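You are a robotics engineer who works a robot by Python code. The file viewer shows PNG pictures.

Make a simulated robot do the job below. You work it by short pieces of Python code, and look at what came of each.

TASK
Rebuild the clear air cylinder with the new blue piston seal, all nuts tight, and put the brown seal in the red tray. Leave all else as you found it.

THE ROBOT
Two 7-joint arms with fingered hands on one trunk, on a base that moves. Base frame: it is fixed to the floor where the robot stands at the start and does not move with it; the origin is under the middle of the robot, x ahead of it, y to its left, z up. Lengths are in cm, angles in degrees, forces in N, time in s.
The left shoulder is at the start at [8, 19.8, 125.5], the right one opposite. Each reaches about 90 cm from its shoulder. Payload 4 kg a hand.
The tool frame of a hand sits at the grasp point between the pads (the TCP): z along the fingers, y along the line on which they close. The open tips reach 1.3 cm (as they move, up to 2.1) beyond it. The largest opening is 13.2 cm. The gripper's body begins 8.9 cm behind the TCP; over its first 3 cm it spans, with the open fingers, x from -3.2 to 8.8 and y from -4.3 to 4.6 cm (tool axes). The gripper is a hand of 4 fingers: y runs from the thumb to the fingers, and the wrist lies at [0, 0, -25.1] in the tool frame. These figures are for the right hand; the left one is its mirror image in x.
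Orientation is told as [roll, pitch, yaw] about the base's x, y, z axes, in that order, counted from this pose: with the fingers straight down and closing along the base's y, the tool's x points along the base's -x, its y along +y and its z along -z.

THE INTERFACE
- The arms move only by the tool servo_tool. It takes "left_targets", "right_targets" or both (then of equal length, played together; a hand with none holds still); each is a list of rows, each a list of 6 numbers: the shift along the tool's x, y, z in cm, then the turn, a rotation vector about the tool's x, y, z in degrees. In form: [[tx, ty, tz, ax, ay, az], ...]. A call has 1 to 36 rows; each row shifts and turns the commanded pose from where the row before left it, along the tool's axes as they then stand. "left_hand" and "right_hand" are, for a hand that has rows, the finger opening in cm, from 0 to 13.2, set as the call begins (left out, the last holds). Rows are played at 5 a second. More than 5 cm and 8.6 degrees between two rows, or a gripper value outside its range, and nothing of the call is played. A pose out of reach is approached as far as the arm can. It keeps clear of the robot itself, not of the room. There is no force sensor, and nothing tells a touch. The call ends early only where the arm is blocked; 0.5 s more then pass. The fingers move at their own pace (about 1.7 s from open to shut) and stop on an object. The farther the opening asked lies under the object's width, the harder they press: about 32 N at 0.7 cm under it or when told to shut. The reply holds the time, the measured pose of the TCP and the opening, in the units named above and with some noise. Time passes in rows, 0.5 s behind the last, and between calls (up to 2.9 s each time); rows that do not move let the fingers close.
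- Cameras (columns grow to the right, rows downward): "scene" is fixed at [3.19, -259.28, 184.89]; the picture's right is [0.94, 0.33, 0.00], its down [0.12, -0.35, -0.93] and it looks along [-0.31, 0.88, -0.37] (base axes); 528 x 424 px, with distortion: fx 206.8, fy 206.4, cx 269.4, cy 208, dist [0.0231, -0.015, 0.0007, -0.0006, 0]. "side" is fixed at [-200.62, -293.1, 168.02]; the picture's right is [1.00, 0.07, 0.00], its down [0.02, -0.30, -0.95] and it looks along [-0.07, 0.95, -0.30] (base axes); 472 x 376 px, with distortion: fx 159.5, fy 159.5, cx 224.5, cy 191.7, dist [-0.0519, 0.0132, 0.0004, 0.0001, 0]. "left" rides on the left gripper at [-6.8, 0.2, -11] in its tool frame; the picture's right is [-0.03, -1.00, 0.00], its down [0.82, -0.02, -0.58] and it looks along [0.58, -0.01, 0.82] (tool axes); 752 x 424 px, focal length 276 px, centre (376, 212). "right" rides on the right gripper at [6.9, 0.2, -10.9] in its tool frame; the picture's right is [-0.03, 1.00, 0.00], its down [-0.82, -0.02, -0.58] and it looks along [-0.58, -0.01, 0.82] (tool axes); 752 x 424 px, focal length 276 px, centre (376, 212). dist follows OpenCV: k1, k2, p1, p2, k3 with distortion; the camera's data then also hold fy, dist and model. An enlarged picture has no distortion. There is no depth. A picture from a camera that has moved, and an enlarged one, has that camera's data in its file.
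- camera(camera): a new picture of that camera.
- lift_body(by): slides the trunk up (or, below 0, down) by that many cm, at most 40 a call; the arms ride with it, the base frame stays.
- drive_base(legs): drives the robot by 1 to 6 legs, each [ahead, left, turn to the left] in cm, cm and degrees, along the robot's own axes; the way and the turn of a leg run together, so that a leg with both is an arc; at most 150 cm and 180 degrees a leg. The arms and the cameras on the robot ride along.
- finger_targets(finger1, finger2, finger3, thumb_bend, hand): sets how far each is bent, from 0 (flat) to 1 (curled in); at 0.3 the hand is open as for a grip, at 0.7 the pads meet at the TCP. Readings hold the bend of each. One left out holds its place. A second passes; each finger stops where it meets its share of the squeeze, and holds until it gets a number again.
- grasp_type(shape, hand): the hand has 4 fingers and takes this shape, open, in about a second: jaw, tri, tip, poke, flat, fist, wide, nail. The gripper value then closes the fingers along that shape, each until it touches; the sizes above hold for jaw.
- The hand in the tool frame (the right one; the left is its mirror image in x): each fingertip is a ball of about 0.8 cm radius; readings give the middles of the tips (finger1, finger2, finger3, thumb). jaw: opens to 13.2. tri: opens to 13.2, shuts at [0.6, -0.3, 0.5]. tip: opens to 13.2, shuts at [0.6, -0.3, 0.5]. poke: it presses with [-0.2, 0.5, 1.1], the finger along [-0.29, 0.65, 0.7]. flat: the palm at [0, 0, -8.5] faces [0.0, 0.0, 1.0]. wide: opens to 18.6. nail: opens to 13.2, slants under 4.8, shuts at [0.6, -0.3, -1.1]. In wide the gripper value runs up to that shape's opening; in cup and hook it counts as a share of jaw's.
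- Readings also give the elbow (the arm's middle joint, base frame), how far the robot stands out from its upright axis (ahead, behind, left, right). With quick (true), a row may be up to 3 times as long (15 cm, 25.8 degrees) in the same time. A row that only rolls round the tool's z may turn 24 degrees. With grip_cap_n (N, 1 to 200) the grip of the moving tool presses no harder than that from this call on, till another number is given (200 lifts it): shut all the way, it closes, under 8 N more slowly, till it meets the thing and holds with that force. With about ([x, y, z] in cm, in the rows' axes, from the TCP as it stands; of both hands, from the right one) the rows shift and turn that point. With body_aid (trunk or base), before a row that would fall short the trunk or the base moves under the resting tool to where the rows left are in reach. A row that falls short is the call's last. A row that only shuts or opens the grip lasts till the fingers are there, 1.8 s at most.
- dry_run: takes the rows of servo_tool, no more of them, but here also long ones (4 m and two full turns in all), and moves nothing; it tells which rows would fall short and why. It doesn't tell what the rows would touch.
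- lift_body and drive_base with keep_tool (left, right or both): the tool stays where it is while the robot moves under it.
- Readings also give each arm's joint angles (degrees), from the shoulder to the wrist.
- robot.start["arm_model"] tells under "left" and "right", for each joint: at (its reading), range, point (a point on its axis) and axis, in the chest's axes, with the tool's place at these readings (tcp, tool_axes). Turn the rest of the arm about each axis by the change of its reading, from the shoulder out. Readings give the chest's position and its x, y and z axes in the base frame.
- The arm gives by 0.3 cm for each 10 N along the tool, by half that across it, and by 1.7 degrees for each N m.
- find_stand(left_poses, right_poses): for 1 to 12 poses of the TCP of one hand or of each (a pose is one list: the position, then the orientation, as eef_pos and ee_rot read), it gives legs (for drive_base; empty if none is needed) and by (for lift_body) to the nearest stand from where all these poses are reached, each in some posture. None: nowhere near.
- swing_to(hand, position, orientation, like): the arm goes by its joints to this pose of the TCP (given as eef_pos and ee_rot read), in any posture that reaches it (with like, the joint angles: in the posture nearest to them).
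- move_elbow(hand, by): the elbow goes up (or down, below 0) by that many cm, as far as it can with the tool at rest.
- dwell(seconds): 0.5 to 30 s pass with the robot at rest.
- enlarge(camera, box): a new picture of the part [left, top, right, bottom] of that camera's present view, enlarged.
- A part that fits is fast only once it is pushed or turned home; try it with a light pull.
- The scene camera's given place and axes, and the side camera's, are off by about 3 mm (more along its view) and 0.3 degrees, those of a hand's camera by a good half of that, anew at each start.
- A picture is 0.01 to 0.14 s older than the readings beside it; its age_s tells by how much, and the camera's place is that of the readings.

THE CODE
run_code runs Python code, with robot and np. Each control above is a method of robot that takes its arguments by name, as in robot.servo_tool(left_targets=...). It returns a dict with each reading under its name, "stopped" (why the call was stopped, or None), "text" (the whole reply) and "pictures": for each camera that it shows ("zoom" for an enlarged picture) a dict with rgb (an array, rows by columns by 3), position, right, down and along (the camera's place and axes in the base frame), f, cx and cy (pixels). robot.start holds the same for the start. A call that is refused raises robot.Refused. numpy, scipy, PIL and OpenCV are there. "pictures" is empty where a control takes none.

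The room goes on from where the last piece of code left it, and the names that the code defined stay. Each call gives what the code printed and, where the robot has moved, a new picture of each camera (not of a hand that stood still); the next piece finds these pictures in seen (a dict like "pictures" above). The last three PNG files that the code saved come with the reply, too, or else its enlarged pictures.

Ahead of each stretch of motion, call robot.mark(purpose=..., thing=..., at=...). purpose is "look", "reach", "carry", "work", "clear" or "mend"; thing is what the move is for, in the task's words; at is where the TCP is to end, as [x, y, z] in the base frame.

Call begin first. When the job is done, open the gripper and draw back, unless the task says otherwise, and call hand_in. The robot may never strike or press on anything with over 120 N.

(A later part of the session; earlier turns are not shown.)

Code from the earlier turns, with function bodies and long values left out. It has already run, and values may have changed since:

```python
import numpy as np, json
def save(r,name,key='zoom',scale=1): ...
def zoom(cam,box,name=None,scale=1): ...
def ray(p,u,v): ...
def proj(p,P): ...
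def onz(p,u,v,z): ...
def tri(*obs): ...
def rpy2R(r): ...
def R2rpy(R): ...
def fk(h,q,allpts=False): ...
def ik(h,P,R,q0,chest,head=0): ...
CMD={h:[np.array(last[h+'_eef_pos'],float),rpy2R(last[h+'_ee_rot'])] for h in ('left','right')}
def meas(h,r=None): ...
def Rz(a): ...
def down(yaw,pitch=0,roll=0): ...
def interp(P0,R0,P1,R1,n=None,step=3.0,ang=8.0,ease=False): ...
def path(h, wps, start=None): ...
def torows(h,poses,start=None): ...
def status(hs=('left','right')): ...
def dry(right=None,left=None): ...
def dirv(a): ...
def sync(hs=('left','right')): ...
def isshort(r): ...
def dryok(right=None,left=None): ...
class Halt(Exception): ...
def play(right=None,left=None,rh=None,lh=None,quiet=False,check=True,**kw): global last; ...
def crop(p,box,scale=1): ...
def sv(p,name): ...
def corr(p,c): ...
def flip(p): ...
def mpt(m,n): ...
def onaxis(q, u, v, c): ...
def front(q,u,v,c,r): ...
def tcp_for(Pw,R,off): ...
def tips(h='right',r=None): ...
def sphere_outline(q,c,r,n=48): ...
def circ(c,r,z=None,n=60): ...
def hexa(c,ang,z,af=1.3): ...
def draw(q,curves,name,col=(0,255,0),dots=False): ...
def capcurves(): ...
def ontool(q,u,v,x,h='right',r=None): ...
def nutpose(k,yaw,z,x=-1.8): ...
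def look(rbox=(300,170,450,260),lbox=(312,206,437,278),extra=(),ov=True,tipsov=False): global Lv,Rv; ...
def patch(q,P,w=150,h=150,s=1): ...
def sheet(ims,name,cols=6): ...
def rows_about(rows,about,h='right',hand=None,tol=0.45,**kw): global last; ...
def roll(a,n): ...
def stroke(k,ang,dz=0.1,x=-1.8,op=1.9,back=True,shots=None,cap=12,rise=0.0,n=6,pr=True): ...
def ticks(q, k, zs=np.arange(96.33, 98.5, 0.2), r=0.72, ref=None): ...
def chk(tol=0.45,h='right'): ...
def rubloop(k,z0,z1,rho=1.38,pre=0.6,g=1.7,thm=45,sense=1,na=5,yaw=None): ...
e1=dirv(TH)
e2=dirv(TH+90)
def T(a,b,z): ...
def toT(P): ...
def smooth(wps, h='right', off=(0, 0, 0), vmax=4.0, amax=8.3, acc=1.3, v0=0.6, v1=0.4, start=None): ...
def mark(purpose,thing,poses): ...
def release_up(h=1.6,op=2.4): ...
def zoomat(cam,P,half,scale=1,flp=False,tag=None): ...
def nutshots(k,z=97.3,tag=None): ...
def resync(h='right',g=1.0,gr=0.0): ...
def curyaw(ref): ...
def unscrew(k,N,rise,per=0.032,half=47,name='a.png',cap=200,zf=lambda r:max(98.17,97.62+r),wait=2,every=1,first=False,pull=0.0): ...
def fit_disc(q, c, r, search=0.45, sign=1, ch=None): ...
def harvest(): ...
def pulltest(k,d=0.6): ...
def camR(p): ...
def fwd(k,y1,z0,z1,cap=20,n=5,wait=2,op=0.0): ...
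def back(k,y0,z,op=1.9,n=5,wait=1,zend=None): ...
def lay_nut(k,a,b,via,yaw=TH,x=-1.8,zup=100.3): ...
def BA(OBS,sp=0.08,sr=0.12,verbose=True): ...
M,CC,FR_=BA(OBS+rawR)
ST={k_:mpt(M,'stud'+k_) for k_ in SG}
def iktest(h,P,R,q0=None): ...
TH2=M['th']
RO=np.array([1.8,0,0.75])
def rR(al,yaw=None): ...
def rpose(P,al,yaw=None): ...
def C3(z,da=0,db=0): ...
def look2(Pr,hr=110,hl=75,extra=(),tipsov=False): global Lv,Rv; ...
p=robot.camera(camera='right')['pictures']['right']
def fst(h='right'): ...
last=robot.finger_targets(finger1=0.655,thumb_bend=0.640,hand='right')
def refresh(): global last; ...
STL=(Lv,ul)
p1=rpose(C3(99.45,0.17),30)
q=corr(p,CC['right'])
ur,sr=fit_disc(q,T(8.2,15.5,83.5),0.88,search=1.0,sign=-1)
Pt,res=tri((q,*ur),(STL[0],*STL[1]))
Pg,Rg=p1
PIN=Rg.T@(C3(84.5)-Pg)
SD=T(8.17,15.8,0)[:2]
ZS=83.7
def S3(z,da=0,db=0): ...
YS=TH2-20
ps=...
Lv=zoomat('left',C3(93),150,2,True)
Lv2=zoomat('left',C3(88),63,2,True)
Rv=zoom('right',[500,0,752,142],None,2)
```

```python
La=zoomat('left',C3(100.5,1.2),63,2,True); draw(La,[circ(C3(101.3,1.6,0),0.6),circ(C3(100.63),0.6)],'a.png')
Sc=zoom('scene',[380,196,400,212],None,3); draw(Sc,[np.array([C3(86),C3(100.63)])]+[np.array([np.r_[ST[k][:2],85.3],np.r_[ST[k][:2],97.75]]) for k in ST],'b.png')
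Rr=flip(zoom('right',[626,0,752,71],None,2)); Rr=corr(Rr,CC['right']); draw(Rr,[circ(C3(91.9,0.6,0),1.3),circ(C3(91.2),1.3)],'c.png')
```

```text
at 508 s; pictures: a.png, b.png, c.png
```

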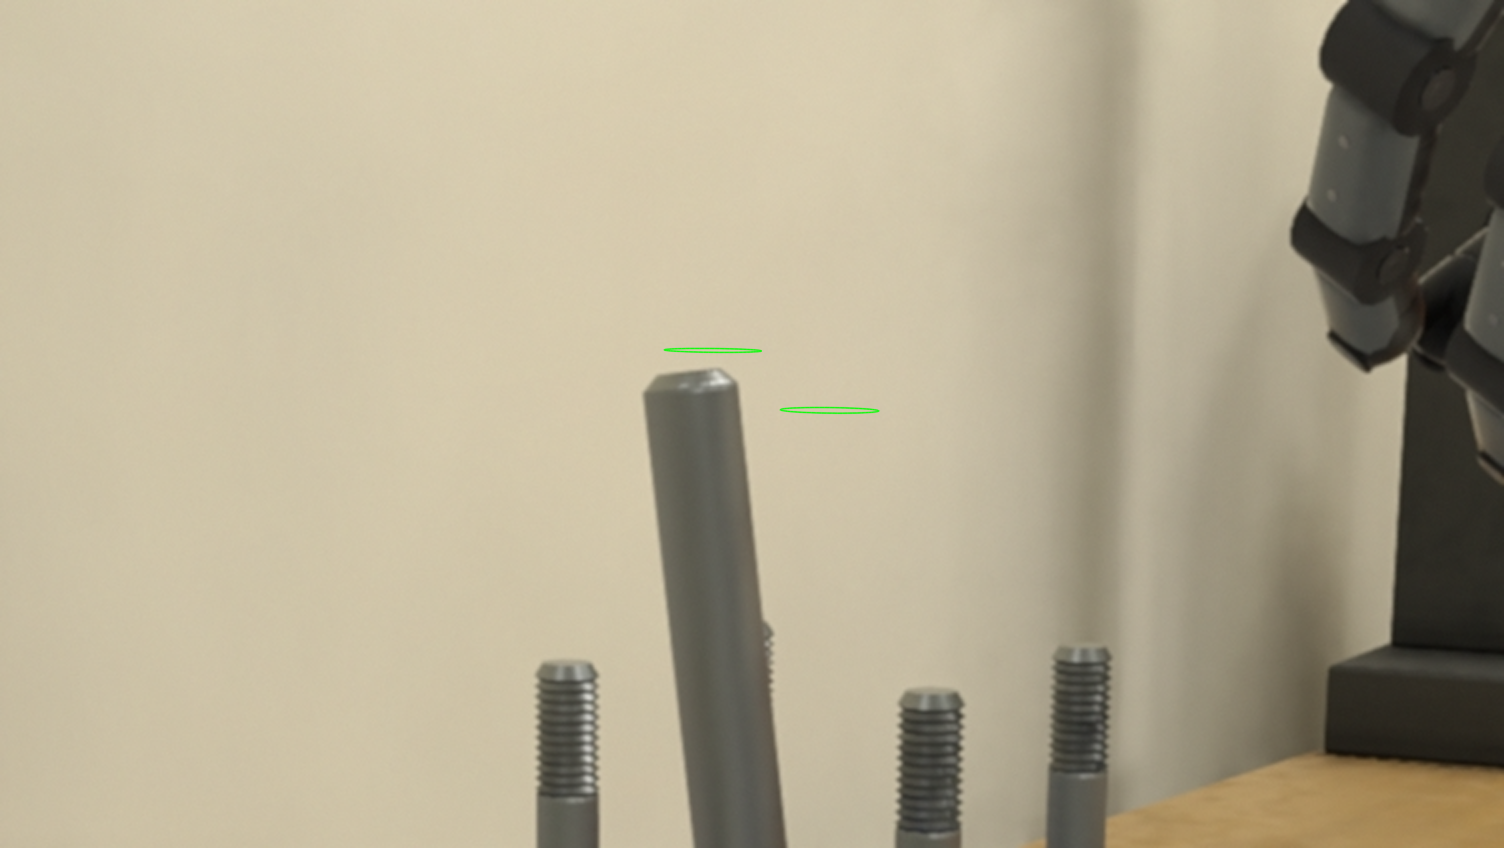

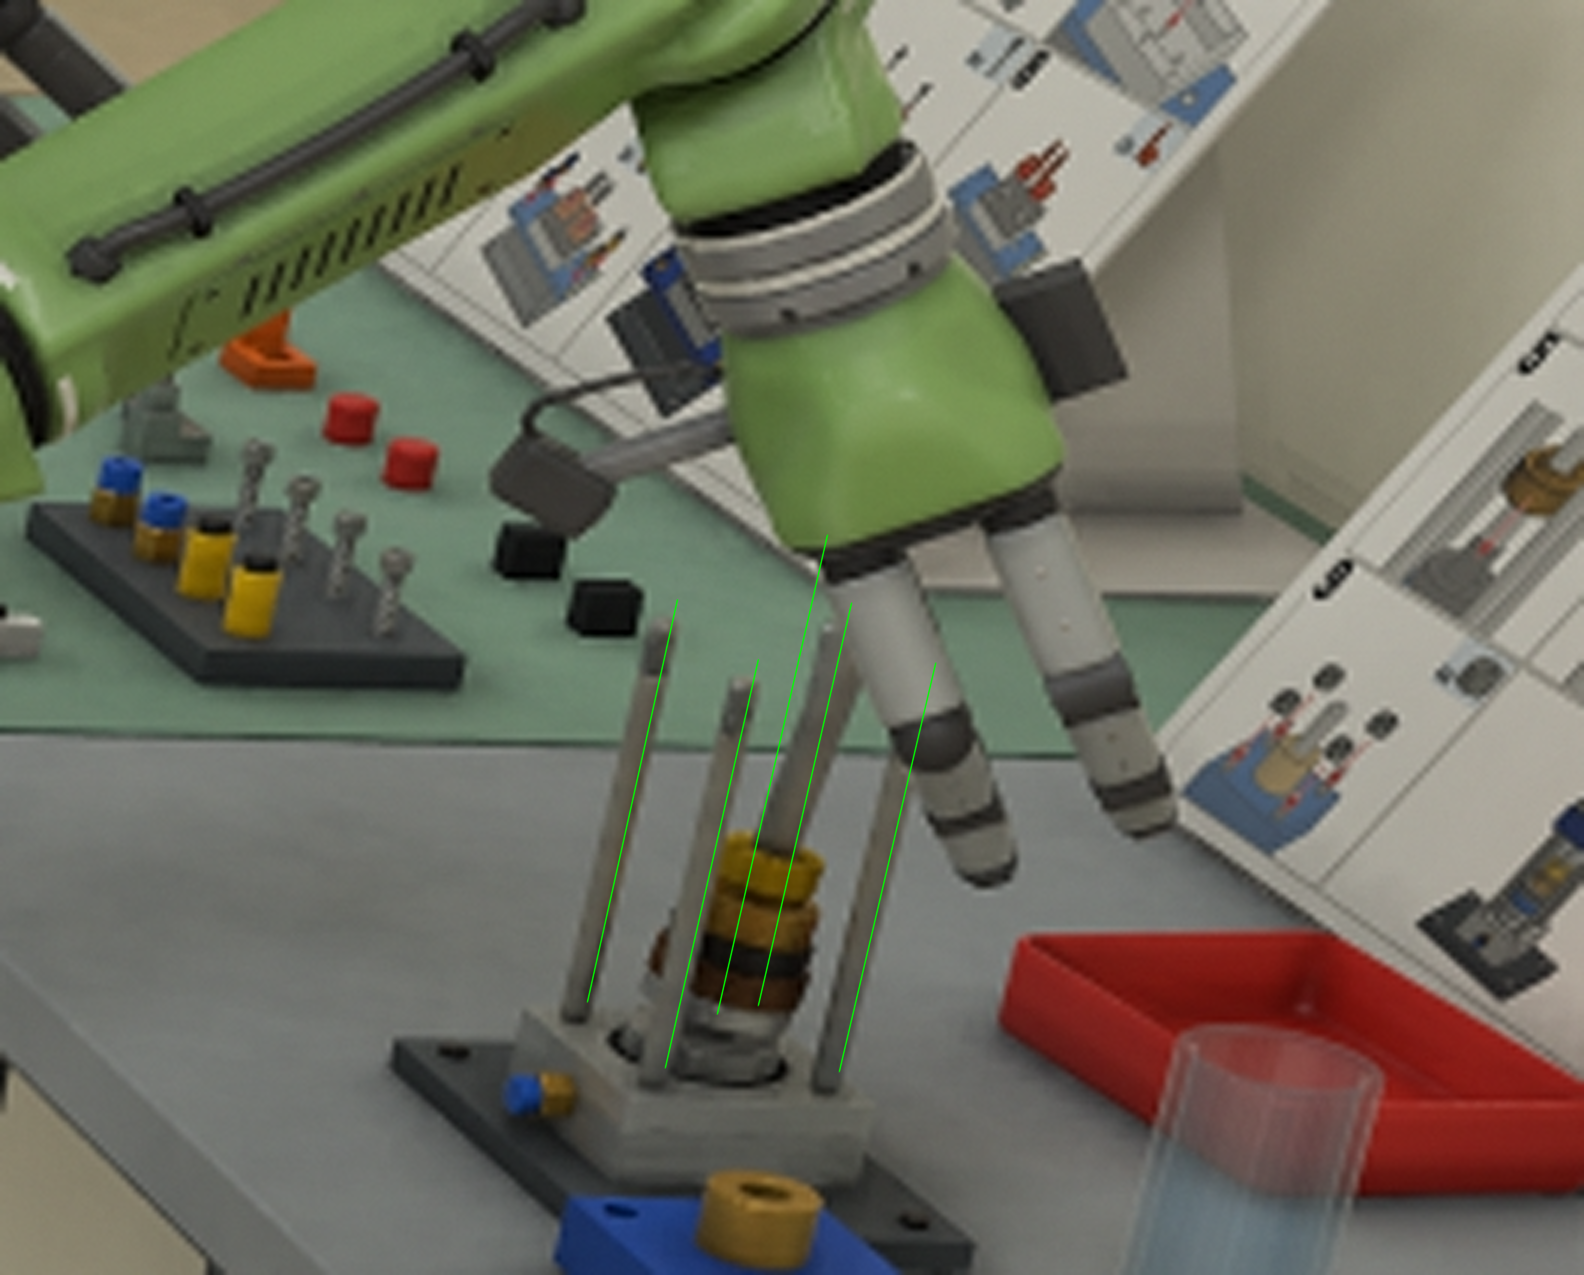

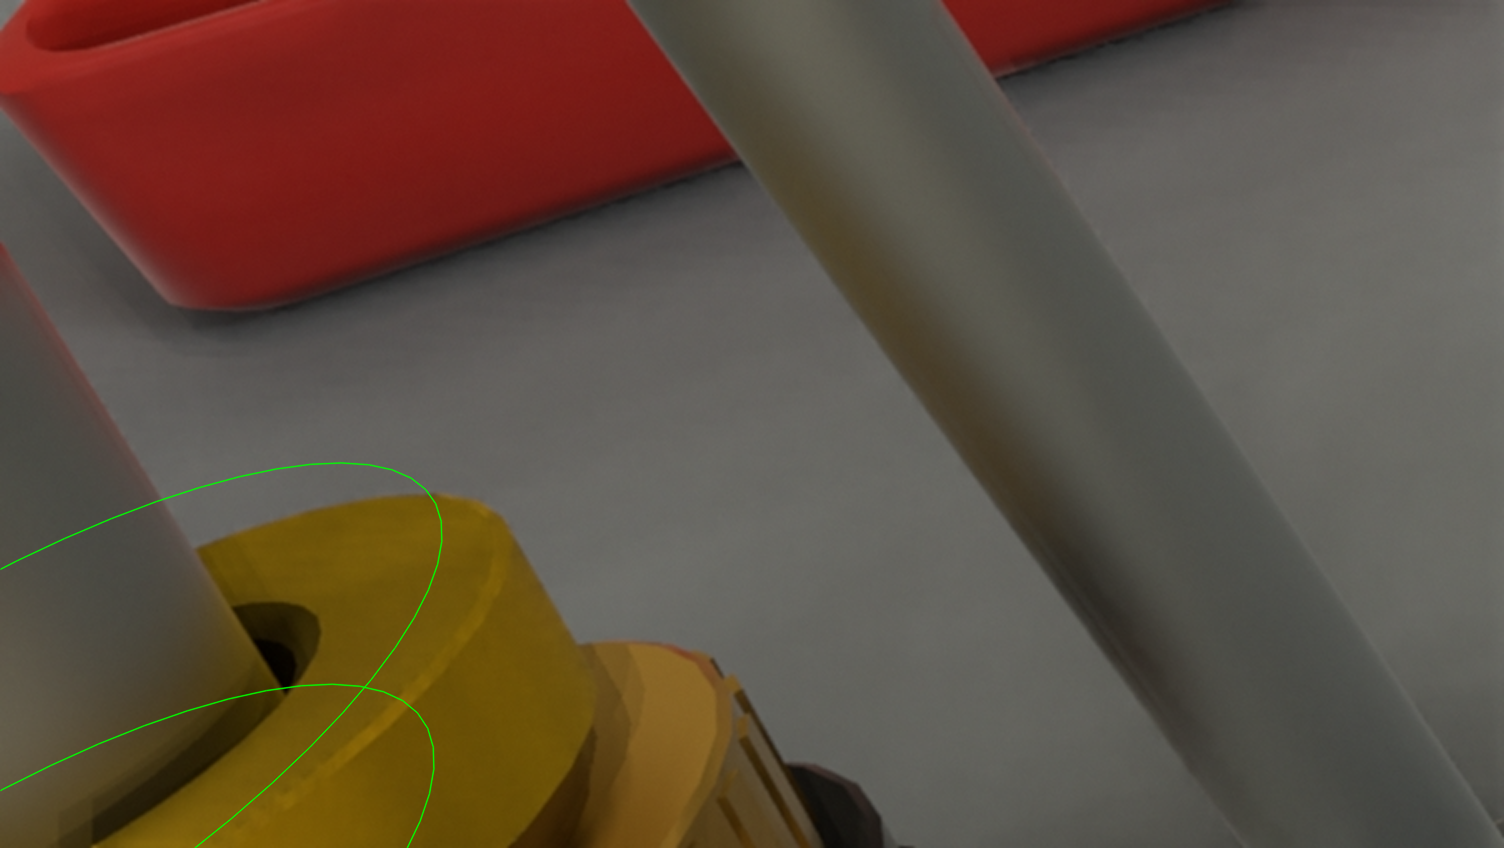

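```python
ps=smooth([(C3(100.3,-5.0,-8),rR(30,TH2-8)),(C3(100.3,-3.6,-0.8),rR(30)),(C3(100.1,-0.8,-0.3),rR(30)),(C3(100.0,1.95,-0.3),rR(30))],off=RO,vmax=3.2,acc=1.0)
print([toT(P+R@RO).round(1).tolist() for P,R in ps])
mark('mend','piston rod',ps)
play(right=ps,rh=4.2)
fst(); print([toT(t).round(2) for t in tips()])
look2(C3(99.5,1.8),130,70,[np.array([C3(86),C3(100.63)])],tipsov=True)
```

```text
[[8.1, 16.8, 99.7], [7.8, 18.7, 99.9], [7.5, 21.5, 100.1], [7.5, 24.6, 100.3], [7.9, 27.6, 100.3], [8.4, 30.6, 100.3], [9.0, 33.5, 100.3], [10.9, 34.3, 100.2], [12.7, 34.4, 100.1], [14.0, 34.4, 100.0], [14.7, 34.4, 100.0]]
right t 510.5 pos [ 65.42   8.47 101.73] rot [0.3, -29.9, 16.0] open 4.14 err [-0.14  0.03  0.18] [0.22 0.17 0.03] q [-29.6, 1.8, 29.6, 85.9, 130.5, 109.9, 80.5]
open 4.14 bend [0.57, 0.57, 0.57, 0.57] tips [[1.81, 2.85, 0.51], [-1.77, 2.96, 0.49], [-1.78, -2.95, 0.58], [1.83, -2.9, 0.57]]
right t 510.5 pos [ 65.42   8.47 101.73] rot [0.3, -29.9, 16.0] open 4.14 err [-0.14  0.03  0.18] [0.22 0.17 0.03] q [-29.6, 1.8, 29.6, 85.9, 130.5, 109.9, 80.5]
[array([ 14.41,  37.3 , 100.4 ]), array([ 17.51,  37.4 , 102.2 ]), array([ 17.54,  31.49, 102.1 ]), array([ 14.41,  31.55, 100.31])]
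at 510 s; pictures: scene, right, side, a.png, b.png
```

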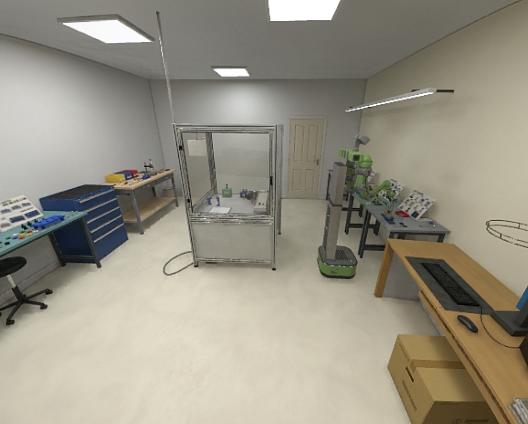

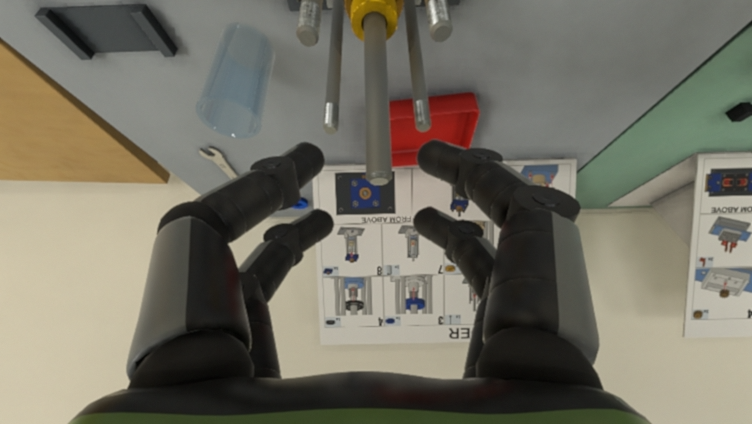

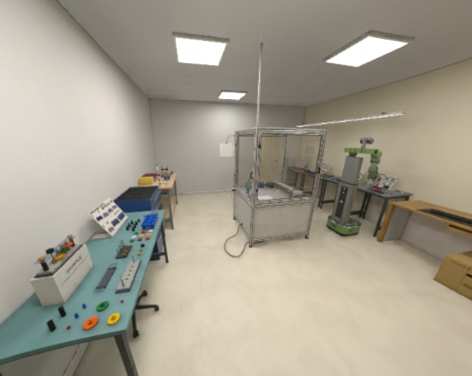

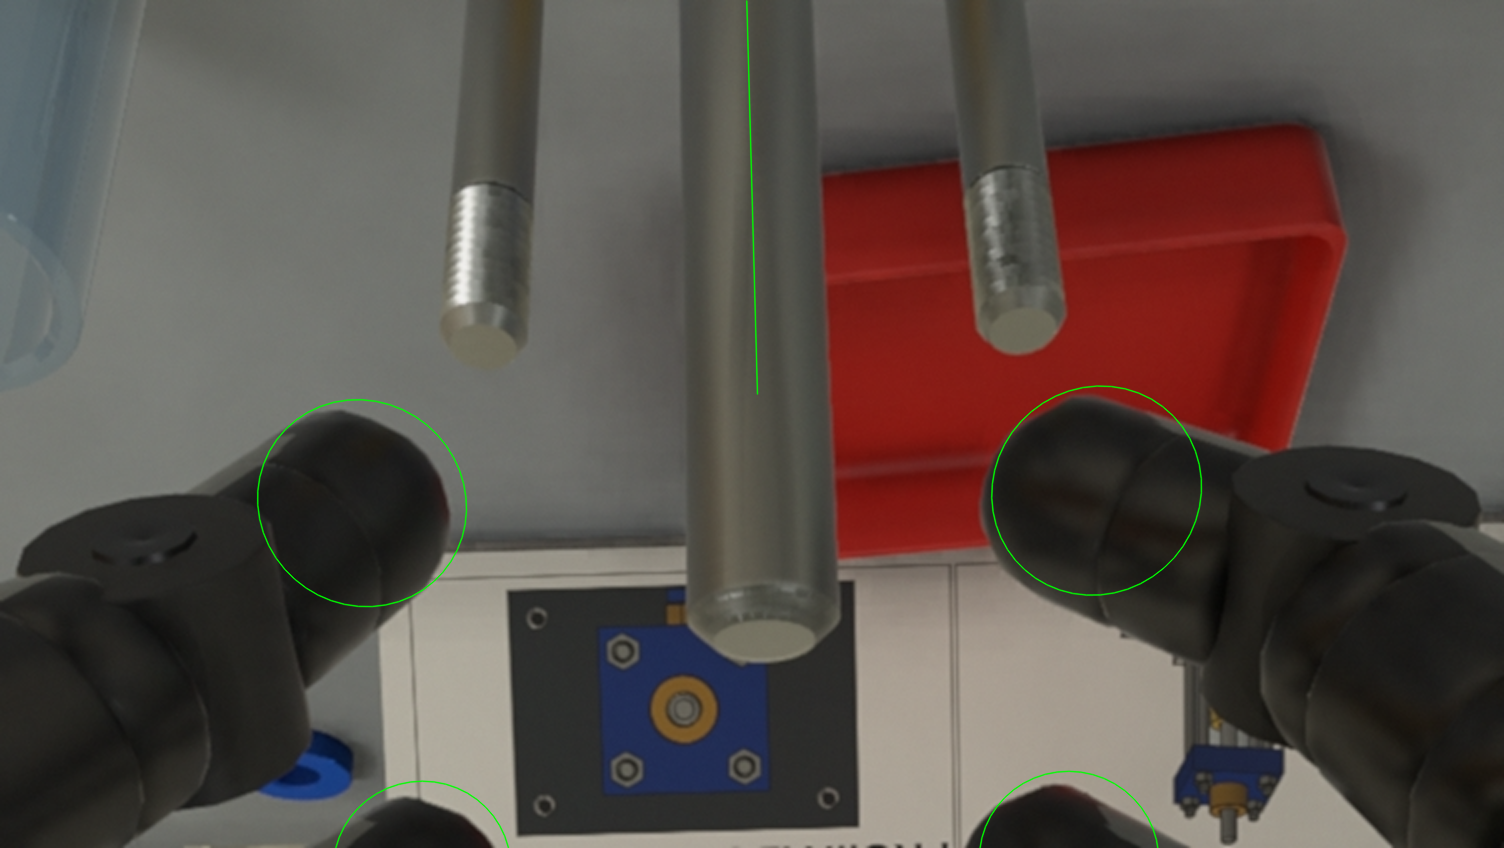

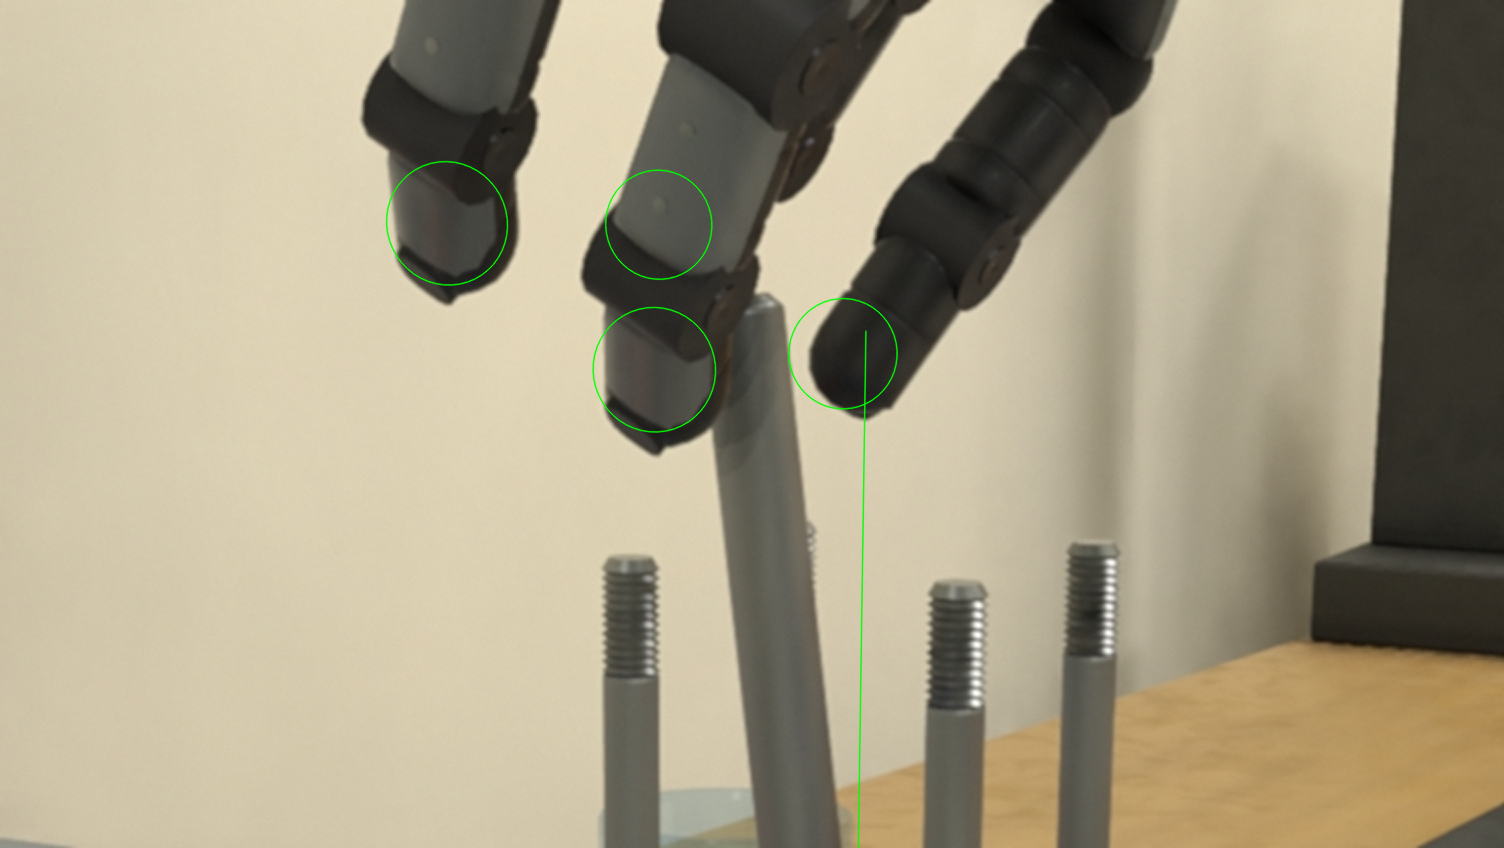

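```python
p1=rpose(C3(99.9,2.2,0.02),30)
mark('mend','piston rod',[p1])
play(right=[p1]*3,rh=0.7,grip_cap_n=10)
fst()
ps=smooth([(C3(99.95,1.0,0),None),(C3(99.8,0.25,-0.05),None),(C3(99.35,0.2,-0.05),None)],off=RO,vmax=0.6,v0=.4,v1=.3)
mark('mend','piston rod',ps)
play(right=ps); fst()
Lv=zoomat('left',C3(93),130,2,True); draw(Lv,[np.array([C3(86),C3(100.63)])],'b.png')
Rv=zoomat('right',C3(98),130,2,True); draw(Rv,[np.array([C3(86),C3(100.63)])],'a.png')
```

```text
right t 511.6 pos [ 65.66   8.82 101.57] rot [0.3, -29.9, 16.0] open 1.21 err [-0.05 -0.    0.12] [0.22 0.17 0.03] q [-29.8, 2.6, 29.1, 85.1, 130.6, 109.4, 81.2]
open 1.21 bend [0.68, 0.69, 0.7, 0.67] tips [[1.73, 1.18, 0.37], [-1.77, 1.07, 0.34], [-1.77, -1.02, 0.28], [1.88, -1.22, 0.53]]
right t 511.6 pos [ 65.66   8.82 101.57] rot [0.3, -29.9, 16.0] open 1.21 err [-0.05 -0.    0.12] [0.22 0.17 0.03] q [-29.8, 2.6, 29.1, 85.1, 130.6, 109.4, 81.2]
right t 513.2 pos [ 63.77   8.19 101.04] rot [0.2, -30.1, 16.0] open 0.96 err [-0.04 -0.    0.14] [ 0.19 -0.05 -0.02] q [-31.2, -1.1, 29.7, 88.4, 129.6, 110.0, 82.0]
open 0.96 bend [0.68, 0.71, 0.72, 0.67] tips [[1.73, 1.18, 0.37], [-1.81, 0.77, 0.18], [-1.84, -0.46, 0.15], [1.89, -1.14, 0.37]]
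right t 513.2 pos [ 63.77   8.19 101.04] rot [0.2, -30.1, 16.0] open 0.96 err [-0.04 -0.    0.14] [ 0.19 -0.05 -0.02] q [-31.2, -1.1, 29.7, 88.4, 129.6, 110.0, 82.0]
at 513 s; pictures: scene, right, side, b.png, a.png
```

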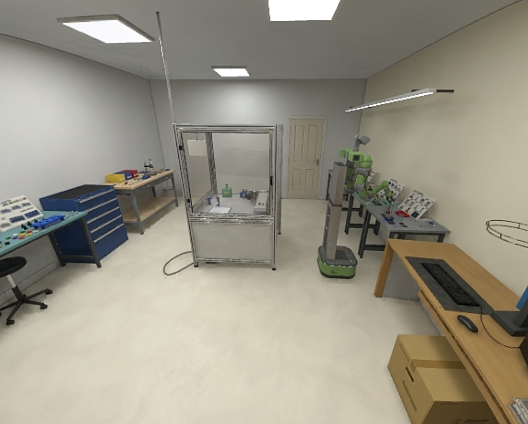

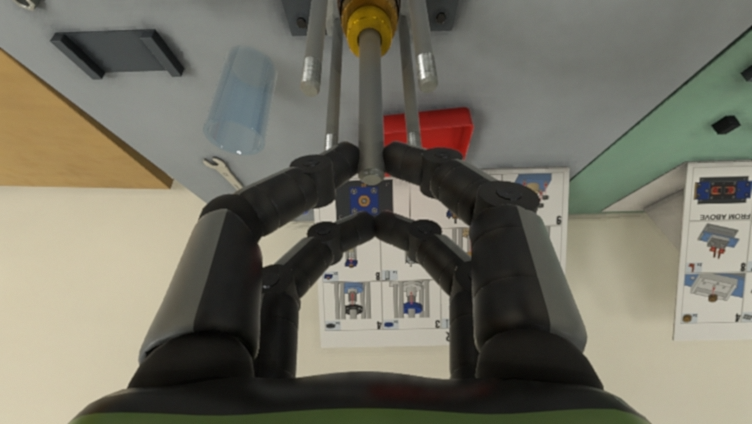

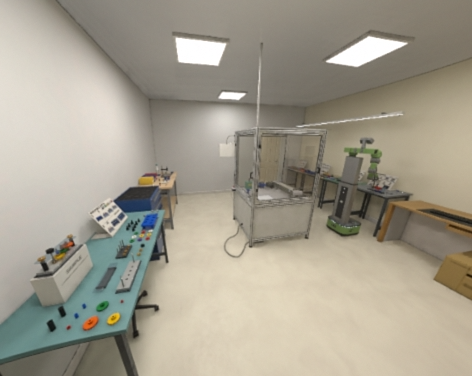

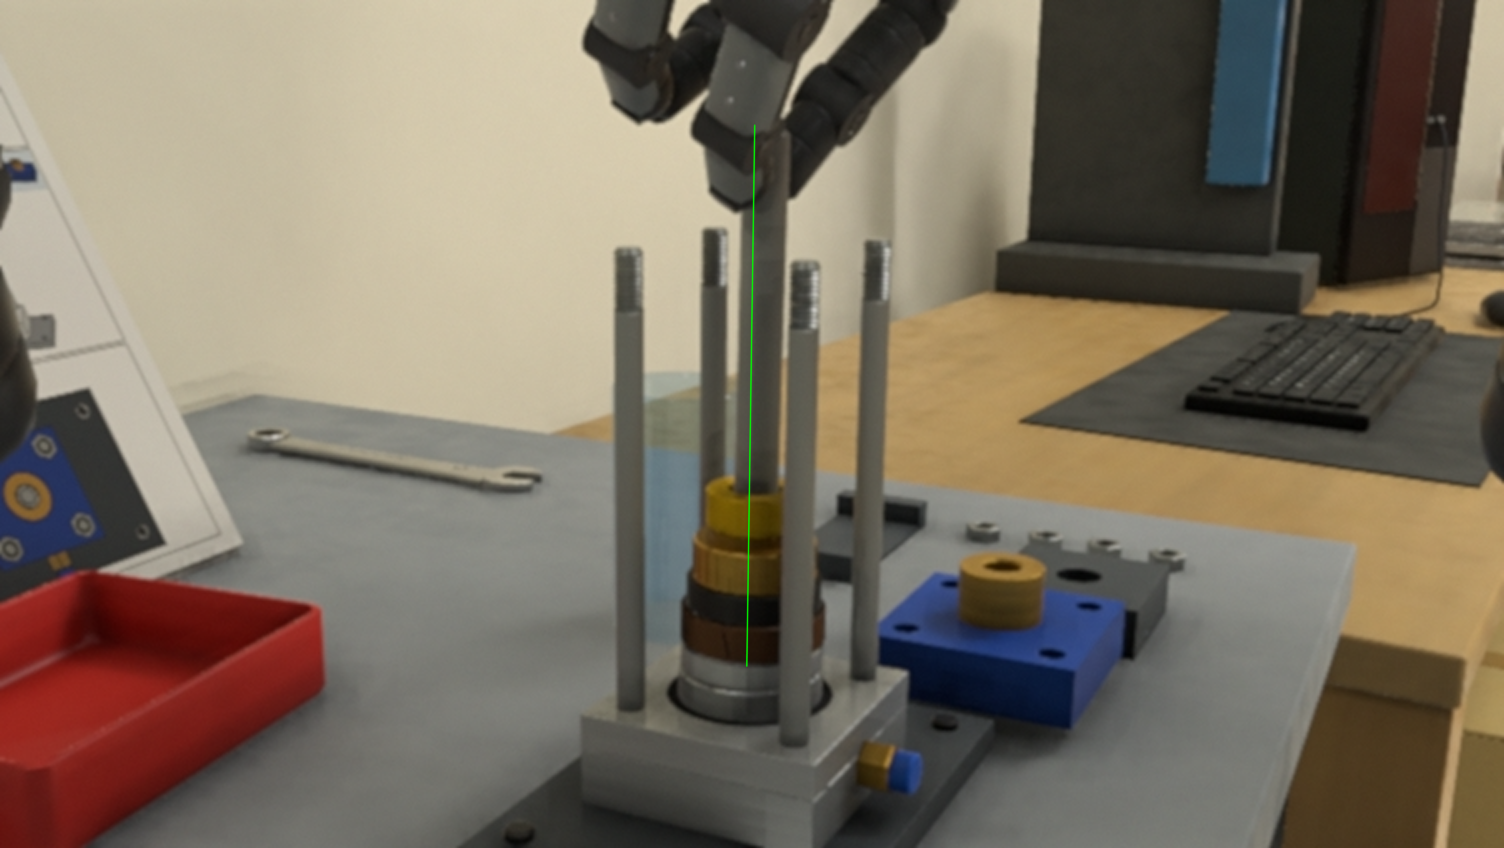

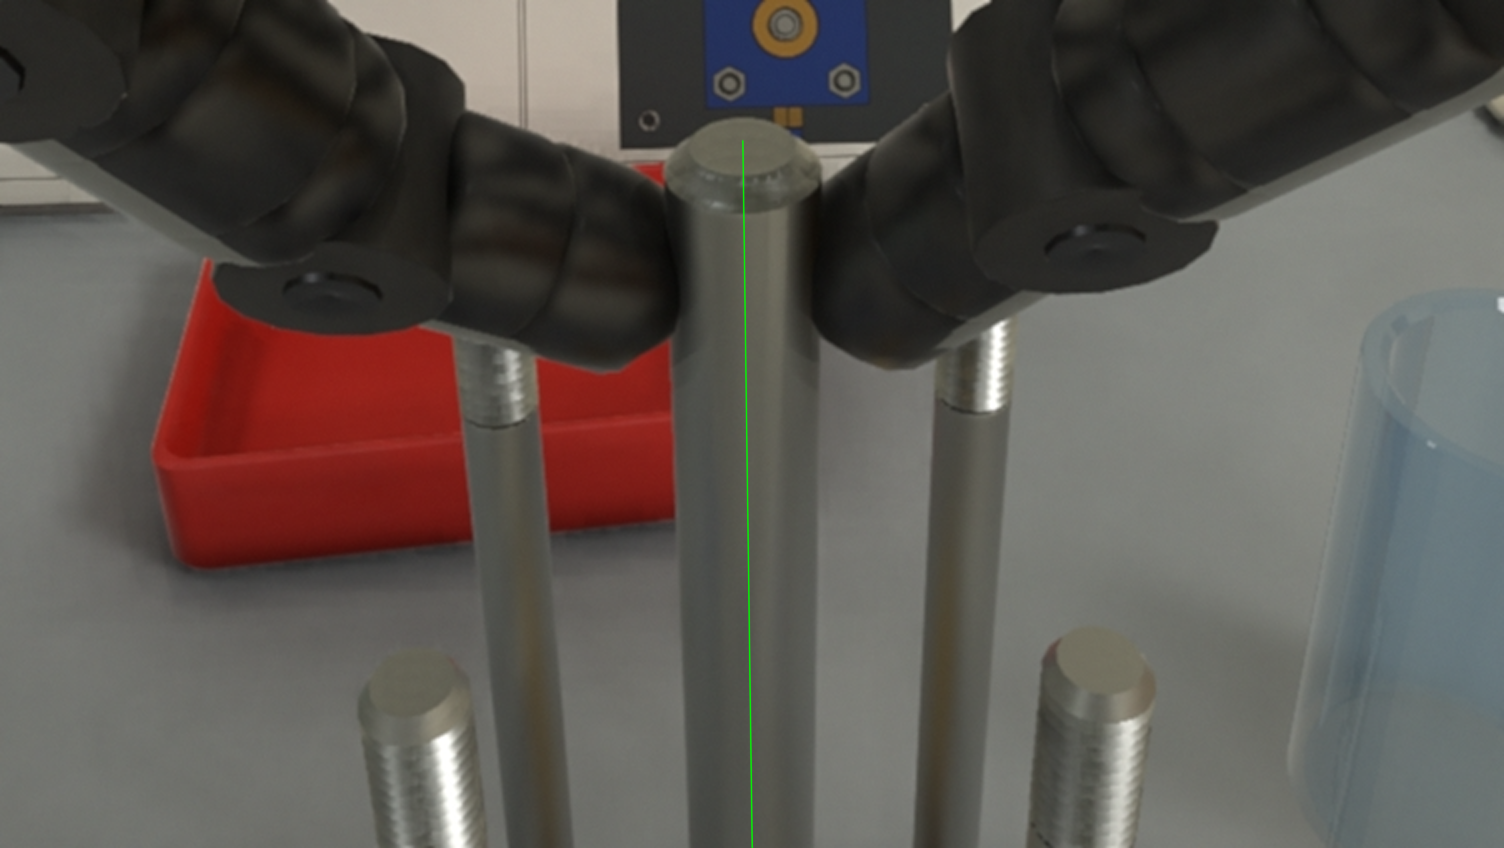

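```python
robot.mark(purpose='clear',thing='piston rod',at=[round(float(v),2) for v in CMD['right'][0]])
play(right=[rpose(C3(99.4,0.15),30)]*2+[rpose(C3(99.3,0.12),30),rpose(C3(99.0,0.1),30)],rh=6.9,grip_cap_n=10,quiet=True)
fst()
assert last['right_opening']>6.3
ps=smooth([(C3(90.9,0.1,0.0),None)],off=RO,vmax=2.0,v0=.8,v1=.3,acc=0.8)
mark('reach','yellow ring',ps)
play(right=ps)
last=robot.finger_targets(finger1=0.631,thumb_bend=0.631,hand='right'); fst()
print([toT(t).round(2) for t in tips()])
Rv=zoomat('right',C3(92),200,2,True); draw(Rv,[np.array([C3(86),C3(100.6)])],'a.png')
Lv=zoomat('left',C3(90),70,2,True); draw(Lv,[],'b.png')
```

```text
open 6.86 bend [0.49, 0.49, 0.49, 0.49] tips [[1.84, 4.21, 0.56], [-1.83, 4.29, 0.44], [-1.77, -4.18, 0.44], [1.95, -4.2, 0.59]]
right t 515.6 pos [ 63.63   8.14 100.77] rot [0.3, -30.0, 15.9] open 6.86 err [-0.07 -0.07  0.22] [ 0.25  0.07 -0.07] q [-31.2, -1.2, 29.3, 88.4, 130.0, 109.3, 82.5]
right t 517.1 pos [63.78  8.26 92.64] rot [0.2, -30.0, 15.9] open 6.86 err [0.08 0.05 0.19] [ 0.17  0.05 -0.12] q [-31.2, 0.1, 20.2, 83.3, 137.2, 92.6, 93.4]
open 3.07 bend [0.59, 0.49, 0.49, 0.63] tips [[1.82, 2.56, 0.63], [-1.83, 4.29, 0.44], [-1.77, -4.18, 0.44], [1.97, -1.97, 0.61]]
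right t 518.4 pos [63.79  8.25 92.66] rot [0.3, -30.0, 15.9] open 3.07 err [0.09 0.04 0.21] [ 0.25  0.07 -0.07] q [-31.2, 0.0, 20.2, 83.4, 137.2, 92.6, 93.4]
[array([12.84, 37.26, 91.22]), array([15.92, 38.97, 93.21]), array([15.83, 30.5 , 93.14]), array([12.68, 32.73, 91.14])]
at 518 s; pictures: scene, right, side, a.png, b.png
```

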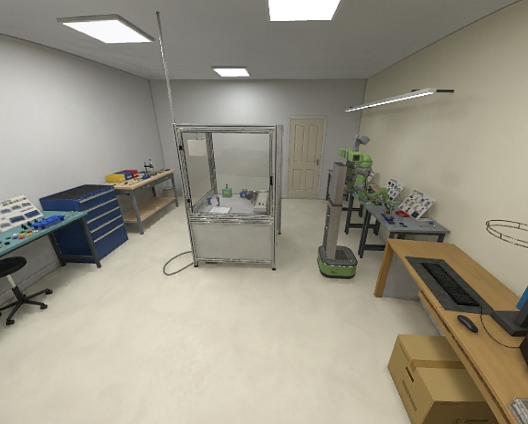

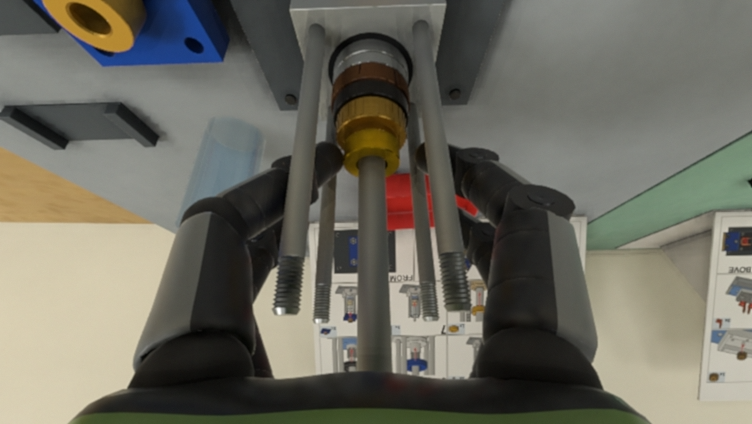

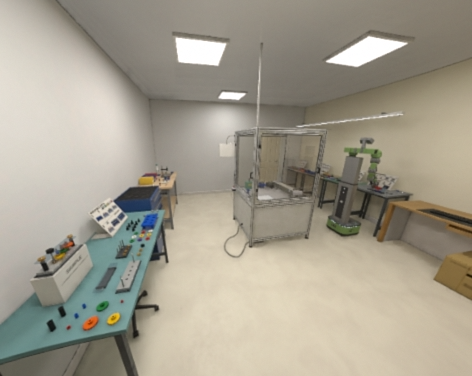

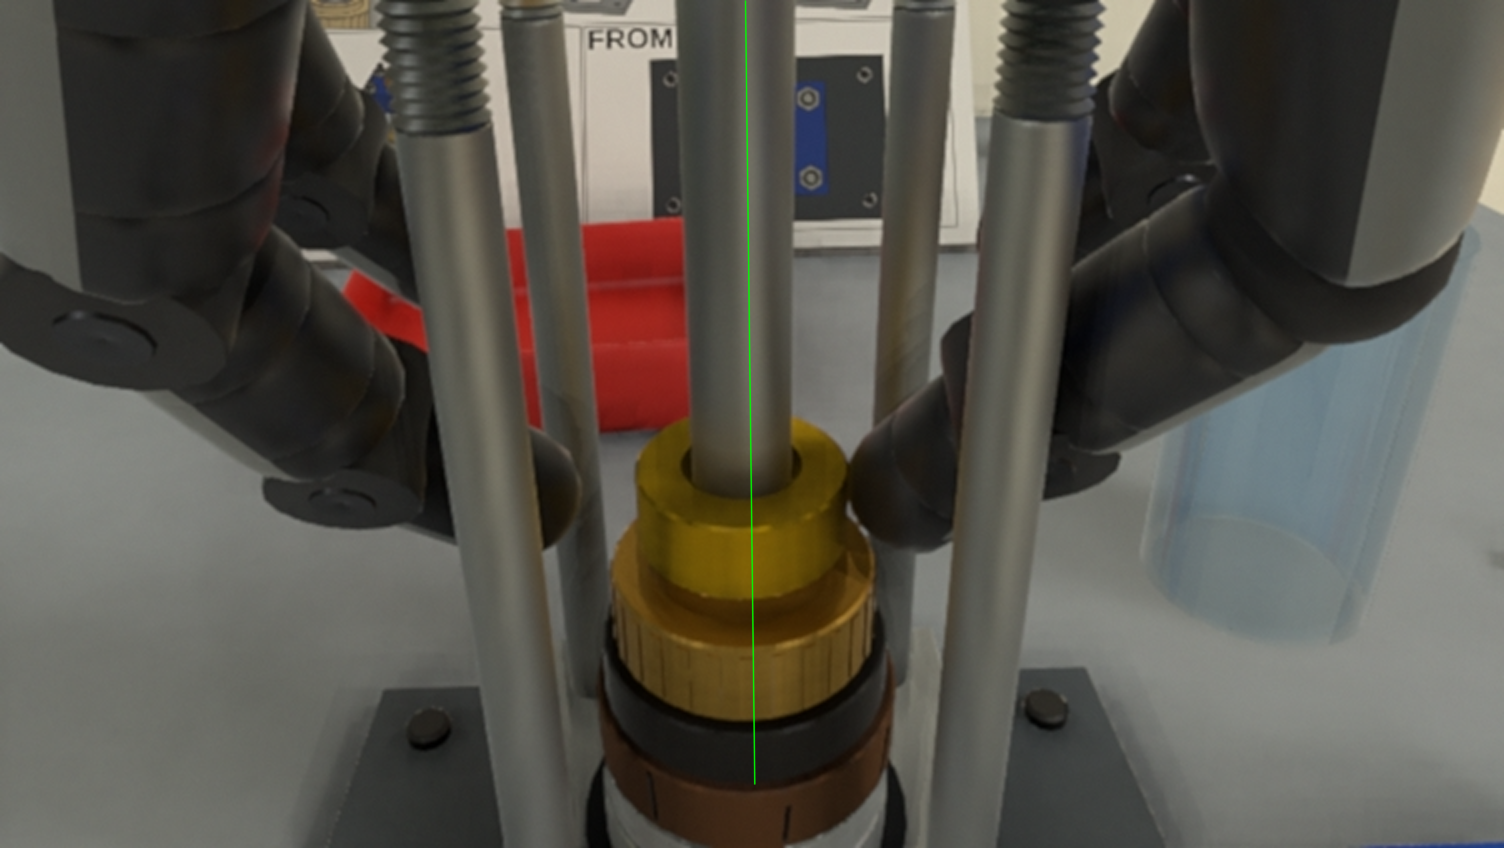

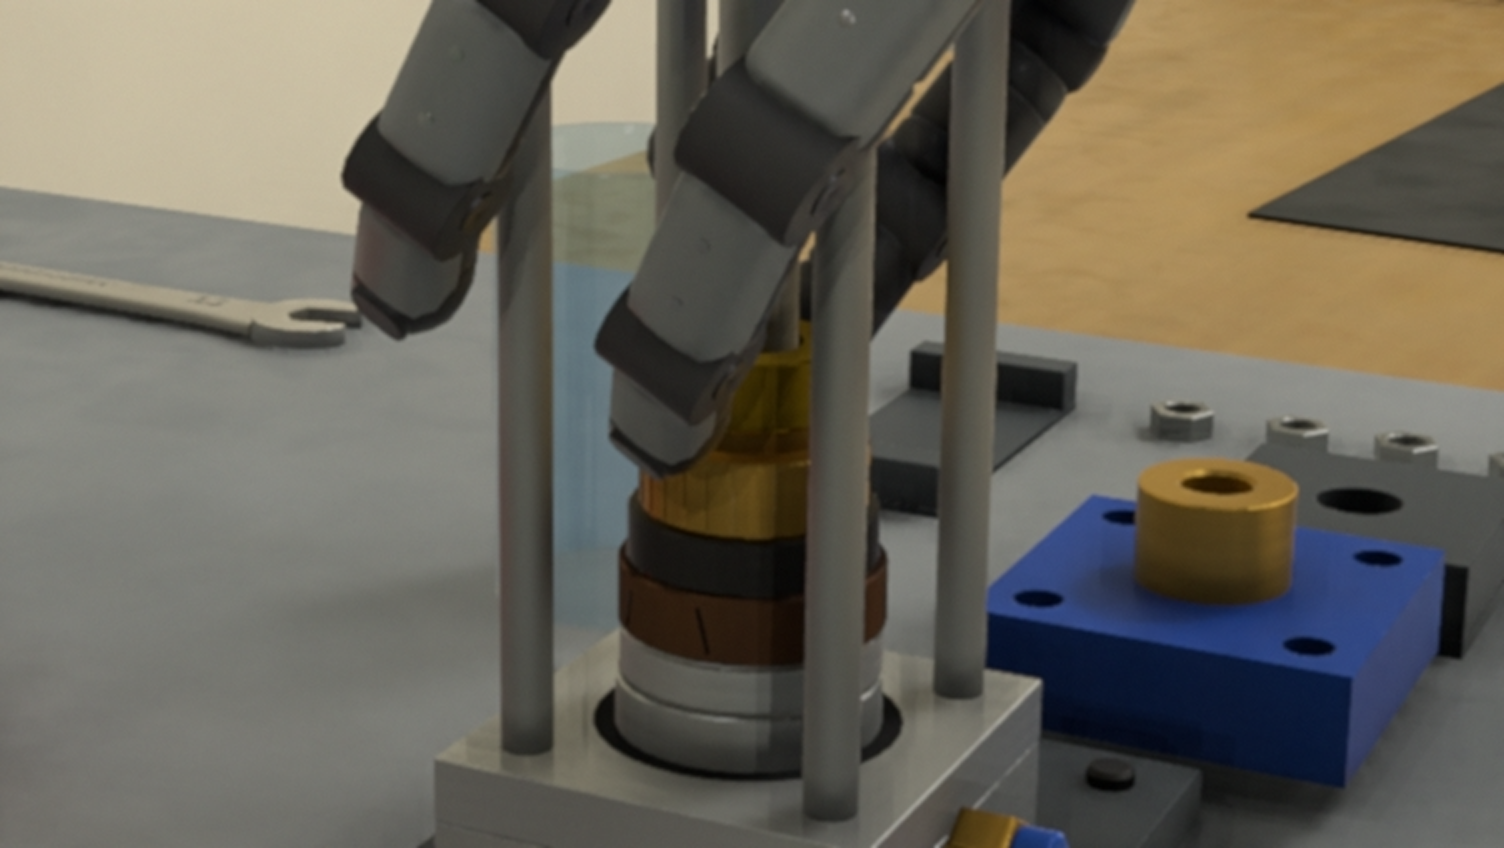

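```python
Rv=zoomat('right',C3(94),300,2,True); draw(Rv,[],'a.png')
Rv=zoomat('right',C3(91),120,2,True); draw(Rv,[],'b.png')
r=robot.camera(camera='right'); print(r['text'], r['taken'])
print(robot.dry_run(right_targets=[[0,0,0,0,0,0]])['text'])
```

```text
taken 
every row is in reach
right fingertips at the last pose, as now bent (base frame): [[61.8, 10.4, 91.1], [64.3, 12.8, 93.0], [66.6, 4.7, 93.0], [63.0, 5.9, 91.1]]
at 518 s; pictures: scene, side, a.png, b.png
```

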